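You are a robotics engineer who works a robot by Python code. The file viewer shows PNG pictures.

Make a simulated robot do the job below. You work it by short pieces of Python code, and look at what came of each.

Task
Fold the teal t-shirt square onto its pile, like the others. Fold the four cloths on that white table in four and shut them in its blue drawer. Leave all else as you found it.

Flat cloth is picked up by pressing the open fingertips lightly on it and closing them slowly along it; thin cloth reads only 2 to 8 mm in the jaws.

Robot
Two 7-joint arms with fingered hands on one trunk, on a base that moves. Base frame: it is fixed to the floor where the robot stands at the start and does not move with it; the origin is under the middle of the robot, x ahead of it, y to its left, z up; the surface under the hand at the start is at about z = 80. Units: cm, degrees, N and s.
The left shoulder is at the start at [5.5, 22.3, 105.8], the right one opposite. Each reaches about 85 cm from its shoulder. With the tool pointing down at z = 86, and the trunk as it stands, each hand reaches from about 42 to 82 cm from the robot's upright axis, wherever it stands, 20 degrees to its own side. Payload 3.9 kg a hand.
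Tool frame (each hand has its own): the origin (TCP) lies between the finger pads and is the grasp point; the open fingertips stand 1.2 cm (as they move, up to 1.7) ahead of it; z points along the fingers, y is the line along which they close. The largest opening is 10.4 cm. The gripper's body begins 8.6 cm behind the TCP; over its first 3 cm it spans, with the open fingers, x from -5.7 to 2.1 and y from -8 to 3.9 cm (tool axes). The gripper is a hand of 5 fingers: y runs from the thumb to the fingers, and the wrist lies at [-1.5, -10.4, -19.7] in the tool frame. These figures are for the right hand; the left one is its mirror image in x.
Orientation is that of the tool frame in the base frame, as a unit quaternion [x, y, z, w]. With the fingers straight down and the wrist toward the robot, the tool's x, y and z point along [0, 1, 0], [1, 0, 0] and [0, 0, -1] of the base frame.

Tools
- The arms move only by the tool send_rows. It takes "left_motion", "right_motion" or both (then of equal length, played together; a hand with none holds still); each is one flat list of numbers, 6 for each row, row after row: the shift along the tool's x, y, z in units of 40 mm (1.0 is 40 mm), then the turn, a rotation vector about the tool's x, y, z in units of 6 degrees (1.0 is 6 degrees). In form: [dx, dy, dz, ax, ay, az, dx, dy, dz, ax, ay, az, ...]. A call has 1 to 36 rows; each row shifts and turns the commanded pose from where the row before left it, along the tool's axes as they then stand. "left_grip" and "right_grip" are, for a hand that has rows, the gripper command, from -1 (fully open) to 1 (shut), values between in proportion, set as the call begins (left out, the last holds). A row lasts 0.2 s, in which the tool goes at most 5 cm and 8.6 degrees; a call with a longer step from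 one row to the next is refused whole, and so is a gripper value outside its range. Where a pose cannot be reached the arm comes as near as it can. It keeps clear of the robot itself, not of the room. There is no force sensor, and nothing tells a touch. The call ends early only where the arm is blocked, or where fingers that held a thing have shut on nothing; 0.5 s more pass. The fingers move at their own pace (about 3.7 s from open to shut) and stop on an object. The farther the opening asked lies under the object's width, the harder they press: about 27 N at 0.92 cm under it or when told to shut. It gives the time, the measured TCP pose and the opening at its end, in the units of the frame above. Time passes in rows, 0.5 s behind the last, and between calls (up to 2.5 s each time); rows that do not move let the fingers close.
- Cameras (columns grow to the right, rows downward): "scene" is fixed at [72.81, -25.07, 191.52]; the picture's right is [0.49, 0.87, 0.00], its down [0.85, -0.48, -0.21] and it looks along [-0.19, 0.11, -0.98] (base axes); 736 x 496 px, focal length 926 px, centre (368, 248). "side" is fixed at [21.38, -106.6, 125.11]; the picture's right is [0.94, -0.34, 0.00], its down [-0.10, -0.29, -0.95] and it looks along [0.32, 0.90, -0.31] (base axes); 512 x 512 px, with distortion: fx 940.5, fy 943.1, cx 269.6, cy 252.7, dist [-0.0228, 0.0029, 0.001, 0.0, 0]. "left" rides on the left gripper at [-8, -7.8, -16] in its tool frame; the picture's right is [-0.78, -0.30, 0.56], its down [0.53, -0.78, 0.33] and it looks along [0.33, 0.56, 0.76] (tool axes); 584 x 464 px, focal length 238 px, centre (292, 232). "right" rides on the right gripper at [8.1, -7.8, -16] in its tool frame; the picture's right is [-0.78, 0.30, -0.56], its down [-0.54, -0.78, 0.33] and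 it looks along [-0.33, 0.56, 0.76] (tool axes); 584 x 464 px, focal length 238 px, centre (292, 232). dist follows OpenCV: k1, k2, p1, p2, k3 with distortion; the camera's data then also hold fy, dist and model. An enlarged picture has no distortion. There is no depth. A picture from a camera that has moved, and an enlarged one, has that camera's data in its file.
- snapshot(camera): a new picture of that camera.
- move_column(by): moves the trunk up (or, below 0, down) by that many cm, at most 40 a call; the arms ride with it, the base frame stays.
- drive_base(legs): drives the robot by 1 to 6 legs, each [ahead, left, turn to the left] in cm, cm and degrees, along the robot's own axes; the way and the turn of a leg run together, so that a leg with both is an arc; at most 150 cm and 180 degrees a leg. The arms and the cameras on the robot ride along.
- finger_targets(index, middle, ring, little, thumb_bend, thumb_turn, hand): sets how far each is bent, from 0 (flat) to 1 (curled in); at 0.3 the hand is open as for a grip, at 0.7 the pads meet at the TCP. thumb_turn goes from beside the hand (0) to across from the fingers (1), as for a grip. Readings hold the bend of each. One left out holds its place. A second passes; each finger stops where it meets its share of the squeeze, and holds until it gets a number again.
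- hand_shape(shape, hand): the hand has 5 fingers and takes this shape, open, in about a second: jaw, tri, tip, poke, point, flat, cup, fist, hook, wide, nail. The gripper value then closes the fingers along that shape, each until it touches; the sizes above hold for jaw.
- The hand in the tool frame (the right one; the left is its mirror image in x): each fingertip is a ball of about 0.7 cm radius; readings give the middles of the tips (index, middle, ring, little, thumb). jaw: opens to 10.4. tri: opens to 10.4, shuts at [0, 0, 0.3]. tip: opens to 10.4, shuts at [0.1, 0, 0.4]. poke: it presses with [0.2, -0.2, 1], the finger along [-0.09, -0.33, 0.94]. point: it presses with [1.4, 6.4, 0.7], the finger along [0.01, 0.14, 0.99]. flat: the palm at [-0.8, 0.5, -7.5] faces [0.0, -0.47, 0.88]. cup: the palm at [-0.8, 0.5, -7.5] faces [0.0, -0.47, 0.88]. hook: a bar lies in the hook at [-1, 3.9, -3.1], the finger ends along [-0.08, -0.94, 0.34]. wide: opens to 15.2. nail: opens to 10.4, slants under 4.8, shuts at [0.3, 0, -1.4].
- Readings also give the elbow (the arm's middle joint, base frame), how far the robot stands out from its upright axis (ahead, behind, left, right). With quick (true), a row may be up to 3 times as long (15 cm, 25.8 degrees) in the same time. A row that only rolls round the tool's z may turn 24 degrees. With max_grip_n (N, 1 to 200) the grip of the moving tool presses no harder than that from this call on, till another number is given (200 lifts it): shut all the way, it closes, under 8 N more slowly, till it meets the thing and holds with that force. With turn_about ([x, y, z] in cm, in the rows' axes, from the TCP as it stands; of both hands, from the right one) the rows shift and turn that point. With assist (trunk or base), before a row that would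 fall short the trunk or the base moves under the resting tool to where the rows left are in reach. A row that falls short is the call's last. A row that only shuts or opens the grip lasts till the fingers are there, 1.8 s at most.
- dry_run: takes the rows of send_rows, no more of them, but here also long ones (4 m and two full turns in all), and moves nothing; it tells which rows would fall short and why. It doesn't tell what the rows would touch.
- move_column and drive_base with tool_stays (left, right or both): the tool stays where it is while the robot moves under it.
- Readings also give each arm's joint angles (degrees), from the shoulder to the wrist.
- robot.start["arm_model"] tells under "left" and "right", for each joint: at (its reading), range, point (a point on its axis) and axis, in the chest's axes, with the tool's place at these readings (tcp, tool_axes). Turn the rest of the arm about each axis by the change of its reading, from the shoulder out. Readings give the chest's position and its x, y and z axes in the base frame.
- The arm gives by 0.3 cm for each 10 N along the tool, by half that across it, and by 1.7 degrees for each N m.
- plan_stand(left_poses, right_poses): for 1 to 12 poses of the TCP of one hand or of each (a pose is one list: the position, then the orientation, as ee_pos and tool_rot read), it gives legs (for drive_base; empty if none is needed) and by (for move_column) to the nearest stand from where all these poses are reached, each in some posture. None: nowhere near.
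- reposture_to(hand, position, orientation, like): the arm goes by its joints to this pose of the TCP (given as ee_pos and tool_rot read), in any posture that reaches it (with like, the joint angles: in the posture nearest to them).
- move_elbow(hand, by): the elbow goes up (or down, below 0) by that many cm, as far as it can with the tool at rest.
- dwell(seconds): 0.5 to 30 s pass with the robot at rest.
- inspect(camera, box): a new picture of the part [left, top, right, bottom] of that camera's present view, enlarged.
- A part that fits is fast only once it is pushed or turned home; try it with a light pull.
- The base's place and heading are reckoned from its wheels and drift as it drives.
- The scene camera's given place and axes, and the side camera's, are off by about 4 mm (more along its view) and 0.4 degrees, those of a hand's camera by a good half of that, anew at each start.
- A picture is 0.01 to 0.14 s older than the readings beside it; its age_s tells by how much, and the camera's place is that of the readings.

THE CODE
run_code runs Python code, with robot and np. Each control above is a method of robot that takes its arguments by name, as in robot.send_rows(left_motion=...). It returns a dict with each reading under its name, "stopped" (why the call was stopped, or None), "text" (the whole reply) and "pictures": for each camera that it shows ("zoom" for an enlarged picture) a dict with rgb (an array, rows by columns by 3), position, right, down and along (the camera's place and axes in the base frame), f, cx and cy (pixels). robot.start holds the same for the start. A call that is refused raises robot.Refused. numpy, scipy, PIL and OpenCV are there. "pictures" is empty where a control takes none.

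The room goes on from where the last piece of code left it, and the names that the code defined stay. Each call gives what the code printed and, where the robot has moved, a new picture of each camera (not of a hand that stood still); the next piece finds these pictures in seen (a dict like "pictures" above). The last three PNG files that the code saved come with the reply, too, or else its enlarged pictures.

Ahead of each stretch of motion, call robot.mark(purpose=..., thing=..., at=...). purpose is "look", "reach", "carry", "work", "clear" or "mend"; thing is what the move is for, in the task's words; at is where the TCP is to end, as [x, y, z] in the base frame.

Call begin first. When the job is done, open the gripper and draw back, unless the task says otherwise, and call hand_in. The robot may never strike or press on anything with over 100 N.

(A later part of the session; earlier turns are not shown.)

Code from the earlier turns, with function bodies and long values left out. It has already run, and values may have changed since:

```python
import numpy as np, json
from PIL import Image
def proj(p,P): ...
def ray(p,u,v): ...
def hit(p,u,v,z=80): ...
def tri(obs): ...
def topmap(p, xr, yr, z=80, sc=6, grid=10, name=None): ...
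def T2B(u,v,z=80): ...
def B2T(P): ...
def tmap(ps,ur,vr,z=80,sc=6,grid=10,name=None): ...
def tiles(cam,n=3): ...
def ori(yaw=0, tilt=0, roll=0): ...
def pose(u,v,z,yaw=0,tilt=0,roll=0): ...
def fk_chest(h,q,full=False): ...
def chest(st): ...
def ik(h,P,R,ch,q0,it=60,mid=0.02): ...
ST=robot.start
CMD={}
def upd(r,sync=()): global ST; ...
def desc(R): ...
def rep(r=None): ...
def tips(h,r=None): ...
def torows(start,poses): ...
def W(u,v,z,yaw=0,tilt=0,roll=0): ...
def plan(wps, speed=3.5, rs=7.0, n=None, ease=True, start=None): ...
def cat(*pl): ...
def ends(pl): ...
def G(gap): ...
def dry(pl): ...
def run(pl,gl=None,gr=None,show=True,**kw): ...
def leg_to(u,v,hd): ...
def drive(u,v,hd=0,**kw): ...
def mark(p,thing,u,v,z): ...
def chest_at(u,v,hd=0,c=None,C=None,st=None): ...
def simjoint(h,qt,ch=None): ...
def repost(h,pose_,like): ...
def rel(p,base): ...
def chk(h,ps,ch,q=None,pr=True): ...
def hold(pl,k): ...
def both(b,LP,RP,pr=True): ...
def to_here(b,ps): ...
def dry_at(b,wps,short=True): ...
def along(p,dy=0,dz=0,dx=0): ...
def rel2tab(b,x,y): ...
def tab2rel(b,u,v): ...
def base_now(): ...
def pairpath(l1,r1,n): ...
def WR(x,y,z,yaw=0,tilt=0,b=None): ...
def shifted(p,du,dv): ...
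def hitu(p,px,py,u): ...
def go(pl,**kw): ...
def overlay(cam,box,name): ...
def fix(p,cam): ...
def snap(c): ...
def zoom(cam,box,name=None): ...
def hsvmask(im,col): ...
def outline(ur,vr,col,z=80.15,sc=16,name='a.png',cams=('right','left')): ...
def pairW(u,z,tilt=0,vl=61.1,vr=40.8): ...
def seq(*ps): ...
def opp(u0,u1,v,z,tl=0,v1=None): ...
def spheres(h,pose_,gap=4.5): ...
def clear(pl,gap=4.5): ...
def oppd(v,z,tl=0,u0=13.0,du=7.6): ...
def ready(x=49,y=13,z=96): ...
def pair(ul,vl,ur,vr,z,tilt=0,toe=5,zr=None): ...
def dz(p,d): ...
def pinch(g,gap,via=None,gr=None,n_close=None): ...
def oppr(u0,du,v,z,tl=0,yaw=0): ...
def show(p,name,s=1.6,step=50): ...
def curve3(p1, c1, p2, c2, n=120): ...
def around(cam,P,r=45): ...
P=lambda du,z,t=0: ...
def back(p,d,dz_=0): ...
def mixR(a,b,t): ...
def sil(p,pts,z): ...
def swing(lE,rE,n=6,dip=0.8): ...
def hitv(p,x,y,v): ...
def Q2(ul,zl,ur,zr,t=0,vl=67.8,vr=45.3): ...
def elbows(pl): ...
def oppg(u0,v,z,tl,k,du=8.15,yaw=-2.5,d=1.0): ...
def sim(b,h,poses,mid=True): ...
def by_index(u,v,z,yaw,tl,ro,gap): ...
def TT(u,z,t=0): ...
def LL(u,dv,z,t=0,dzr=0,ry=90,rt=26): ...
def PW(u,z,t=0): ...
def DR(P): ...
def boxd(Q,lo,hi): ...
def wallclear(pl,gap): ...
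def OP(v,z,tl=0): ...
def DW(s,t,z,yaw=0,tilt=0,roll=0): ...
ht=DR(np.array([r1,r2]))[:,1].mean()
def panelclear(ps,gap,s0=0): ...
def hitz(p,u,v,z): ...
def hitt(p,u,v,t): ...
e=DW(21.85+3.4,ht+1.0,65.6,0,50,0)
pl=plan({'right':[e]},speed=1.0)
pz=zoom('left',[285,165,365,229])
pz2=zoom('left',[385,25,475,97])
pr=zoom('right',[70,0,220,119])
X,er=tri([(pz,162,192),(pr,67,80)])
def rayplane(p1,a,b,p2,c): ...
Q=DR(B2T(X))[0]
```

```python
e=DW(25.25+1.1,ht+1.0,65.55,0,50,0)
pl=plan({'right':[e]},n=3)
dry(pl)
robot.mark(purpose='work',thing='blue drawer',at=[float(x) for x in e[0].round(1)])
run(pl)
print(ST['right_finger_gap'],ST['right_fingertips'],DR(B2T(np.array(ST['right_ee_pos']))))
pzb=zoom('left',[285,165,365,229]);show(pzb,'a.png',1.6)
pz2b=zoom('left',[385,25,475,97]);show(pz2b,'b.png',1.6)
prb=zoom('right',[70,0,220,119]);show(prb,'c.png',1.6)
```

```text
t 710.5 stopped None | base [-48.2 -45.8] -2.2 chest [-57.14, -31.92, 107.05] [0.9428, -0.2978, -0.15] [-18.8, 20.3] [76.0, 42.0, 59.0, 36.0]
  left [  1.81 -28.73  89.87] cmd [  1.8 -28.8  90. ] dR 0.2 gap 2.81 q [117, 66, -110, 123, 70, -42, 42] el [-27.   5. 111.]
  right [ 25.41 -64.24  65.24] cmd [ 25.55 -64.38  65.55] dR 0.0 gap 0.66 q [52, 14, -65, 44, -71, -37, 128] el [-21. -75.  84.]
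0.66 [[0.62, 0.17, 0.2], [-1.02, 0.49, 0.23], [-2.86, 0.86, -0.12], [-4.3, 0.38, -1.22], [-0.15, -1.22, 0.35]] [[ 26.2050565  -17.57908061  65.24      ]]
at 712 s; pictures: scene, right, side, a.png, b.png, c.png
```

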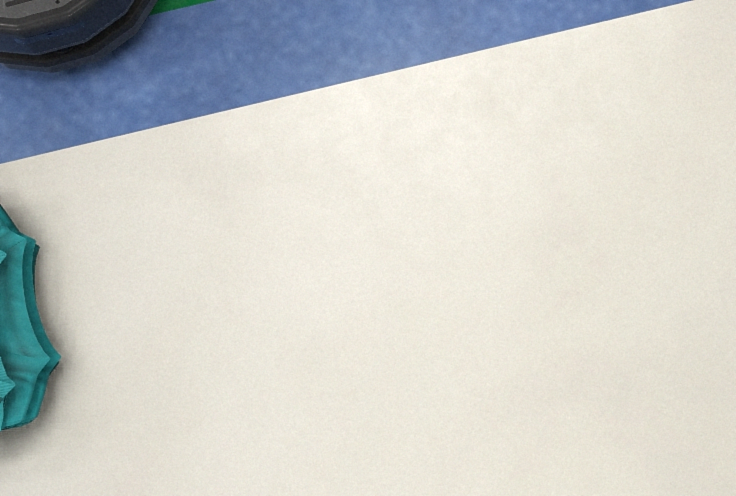

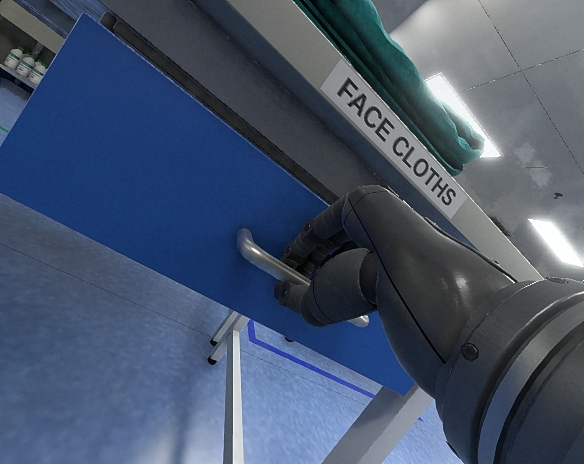

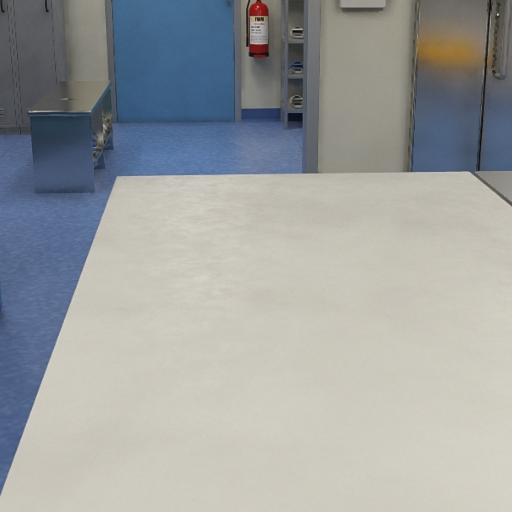

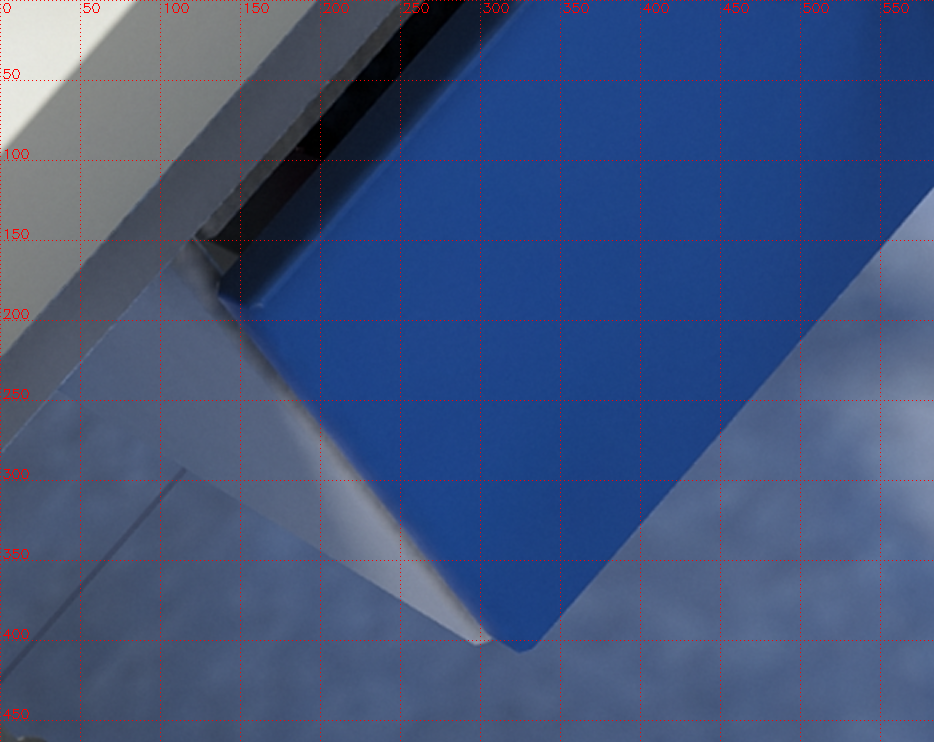

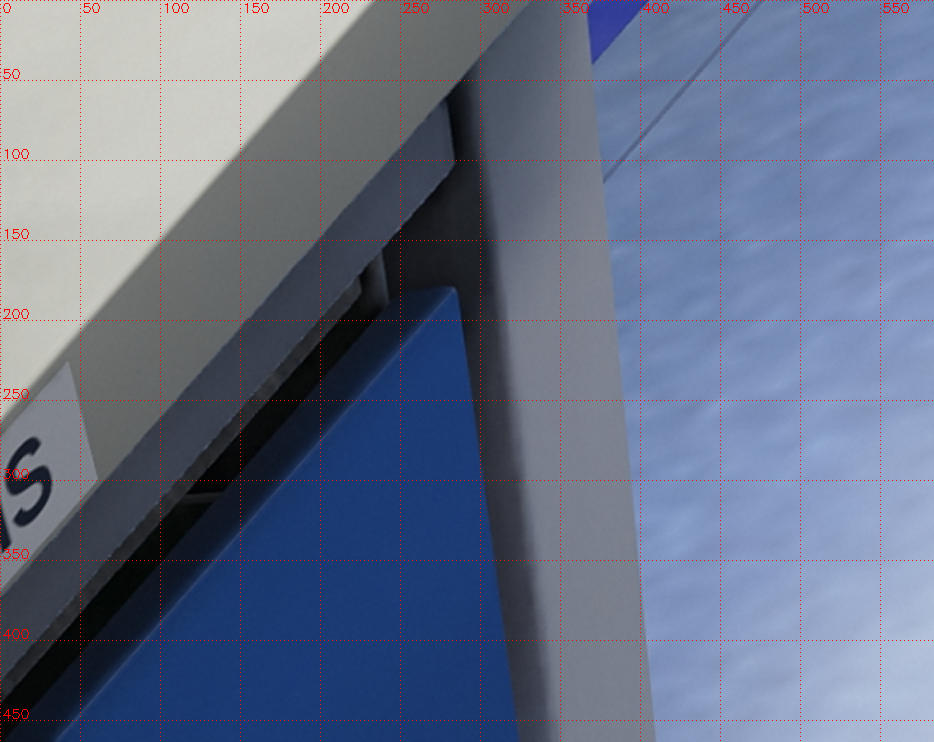

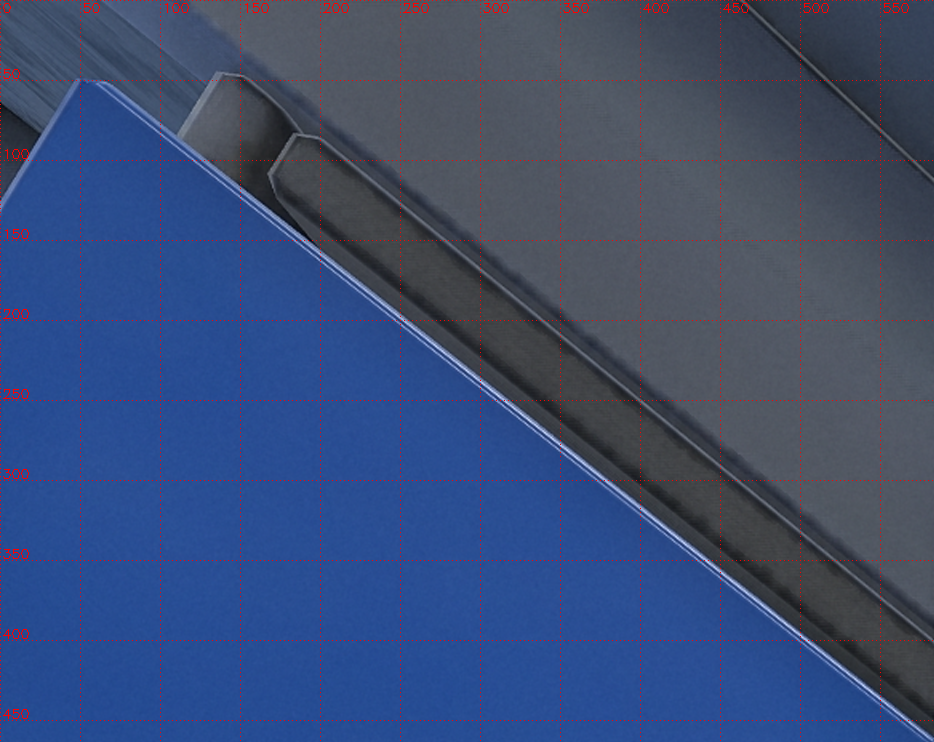

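```python
e0=CMD['right'];e1=DW(25.6,ht+1.0,65.55,0,50,0)
e2=back(e1,5);e3=DW(8,ht+1.0,76,0,45,0)
p1={'right':[e0,e0]+plan({'right':[e1]},n=3)['right']}
p2=plan({'right':[e2,e3]},speed=3.0,start={'right':e1,'left':CMD['left']})
pl={'right':p1['right']+p2['right']}
dry(pl)
robot.mark(purpose='clear',thing='blue drawer',at=[float(x) for x in e3[0].round(1)])
run(pl,gr=4.0)
print(ST['right_finger_gap'])
pzc=zoom('left',[285,165,365,229]);show(pzc,'a.png',1.6)
show(snap('left'),'l.png',1.5);show(snap('right'),'r.png',1.5)
```

```text
t 718.5 stopped None | base [-48.2 -45.9] -2.2 chest [-57.23, -31.91, 107.02] [0.9428, -0.2979, -0.1494] [-18.8, 20.3] [60.0, 42.0, 59.0, 49.0]
  left [  1.8  -28.75  89.88] cmd [  1.8 -28.8  90. ] dR 0.2 gap 2.81 q [117, 66, -110, 123, 70, -41, 42] el [-27.   5. 111.]
  right [  7.21 -62.92  76.05] cmd [  7.25 -63.01  76.  ] dR 0.3 gap 4.13 q [38, 39, -63, 112, -38, -64, 86] el [-31. -88.  84.]
4.13
at 719 s; pictures: scene, right, side, a.png, l.png, r.png
```

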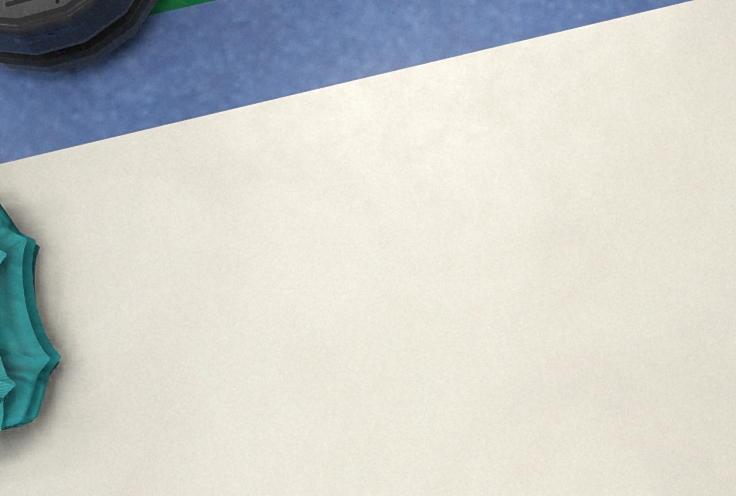

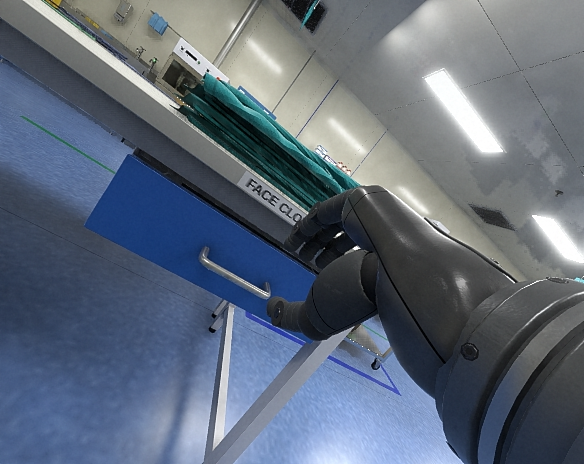

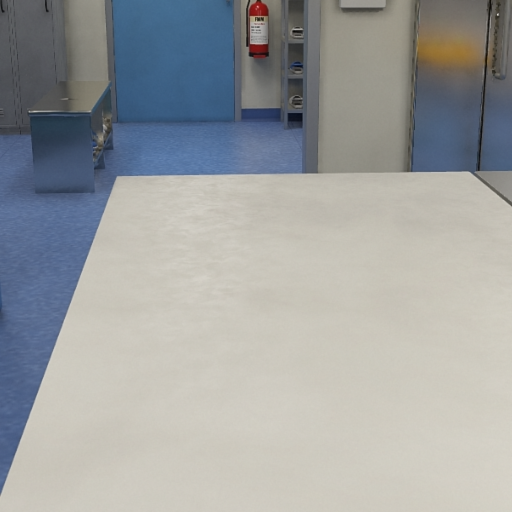

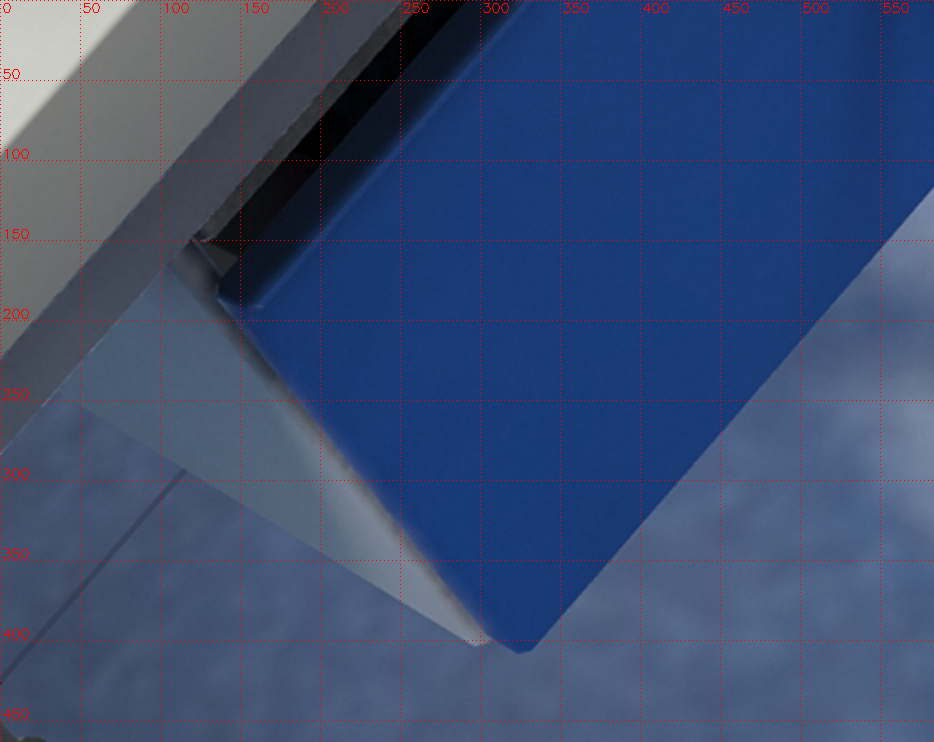

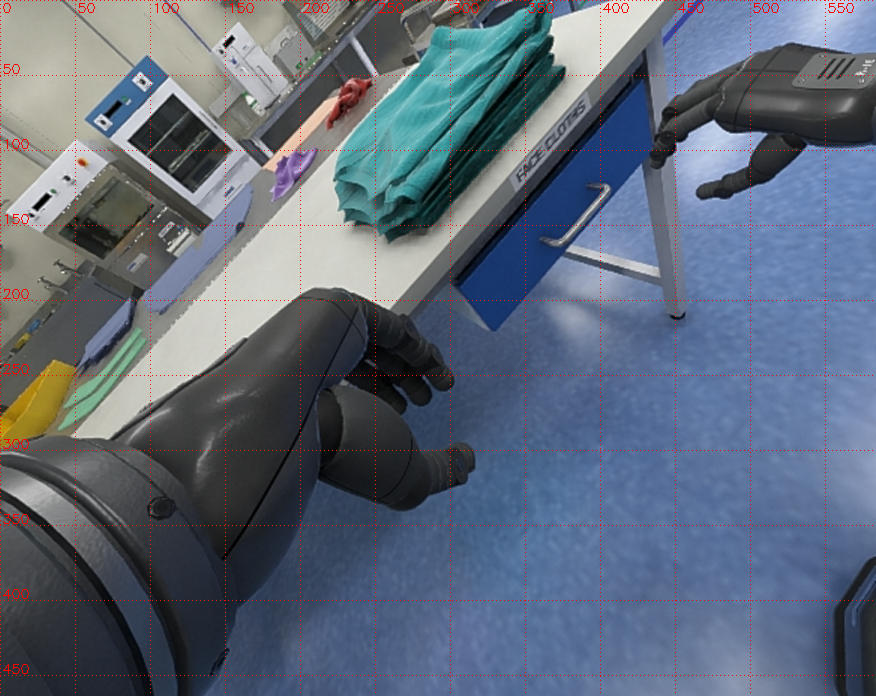

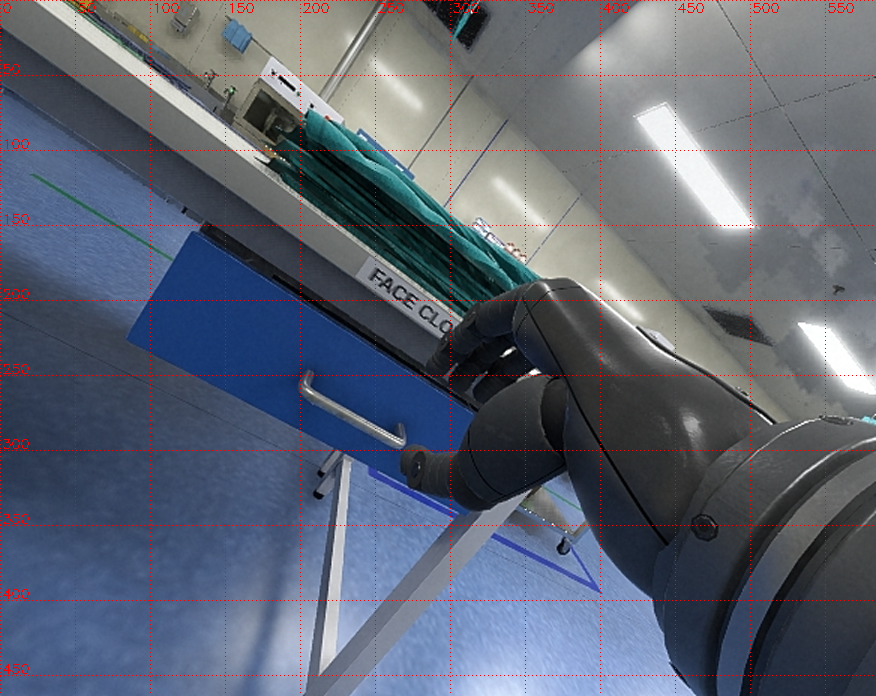

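```python
Image.fromarray(zoom('left',[205,0,455,225])['rgb']).save('a.png')
Image.fromarray(zoom('right',[0,110,440,460])['rgb']).save('b.png')
```

```text
at 719 s; pictures: a.png, b.png
```

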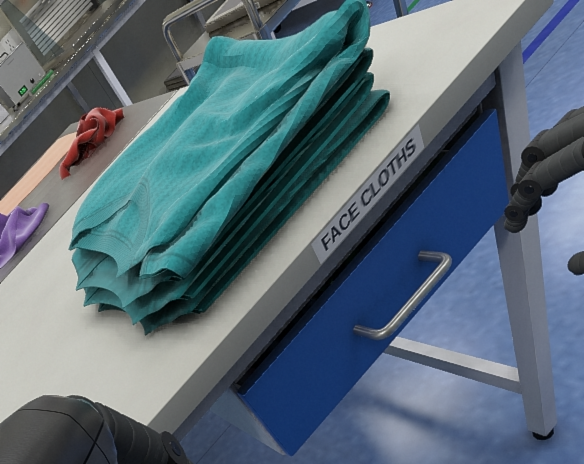

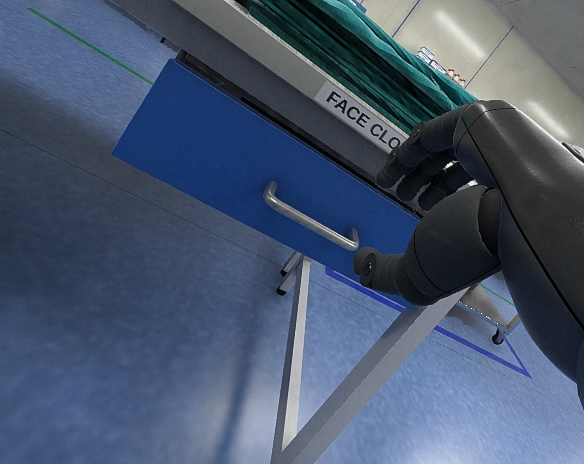

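Request:
hand_in()

```text
Handed in.
```

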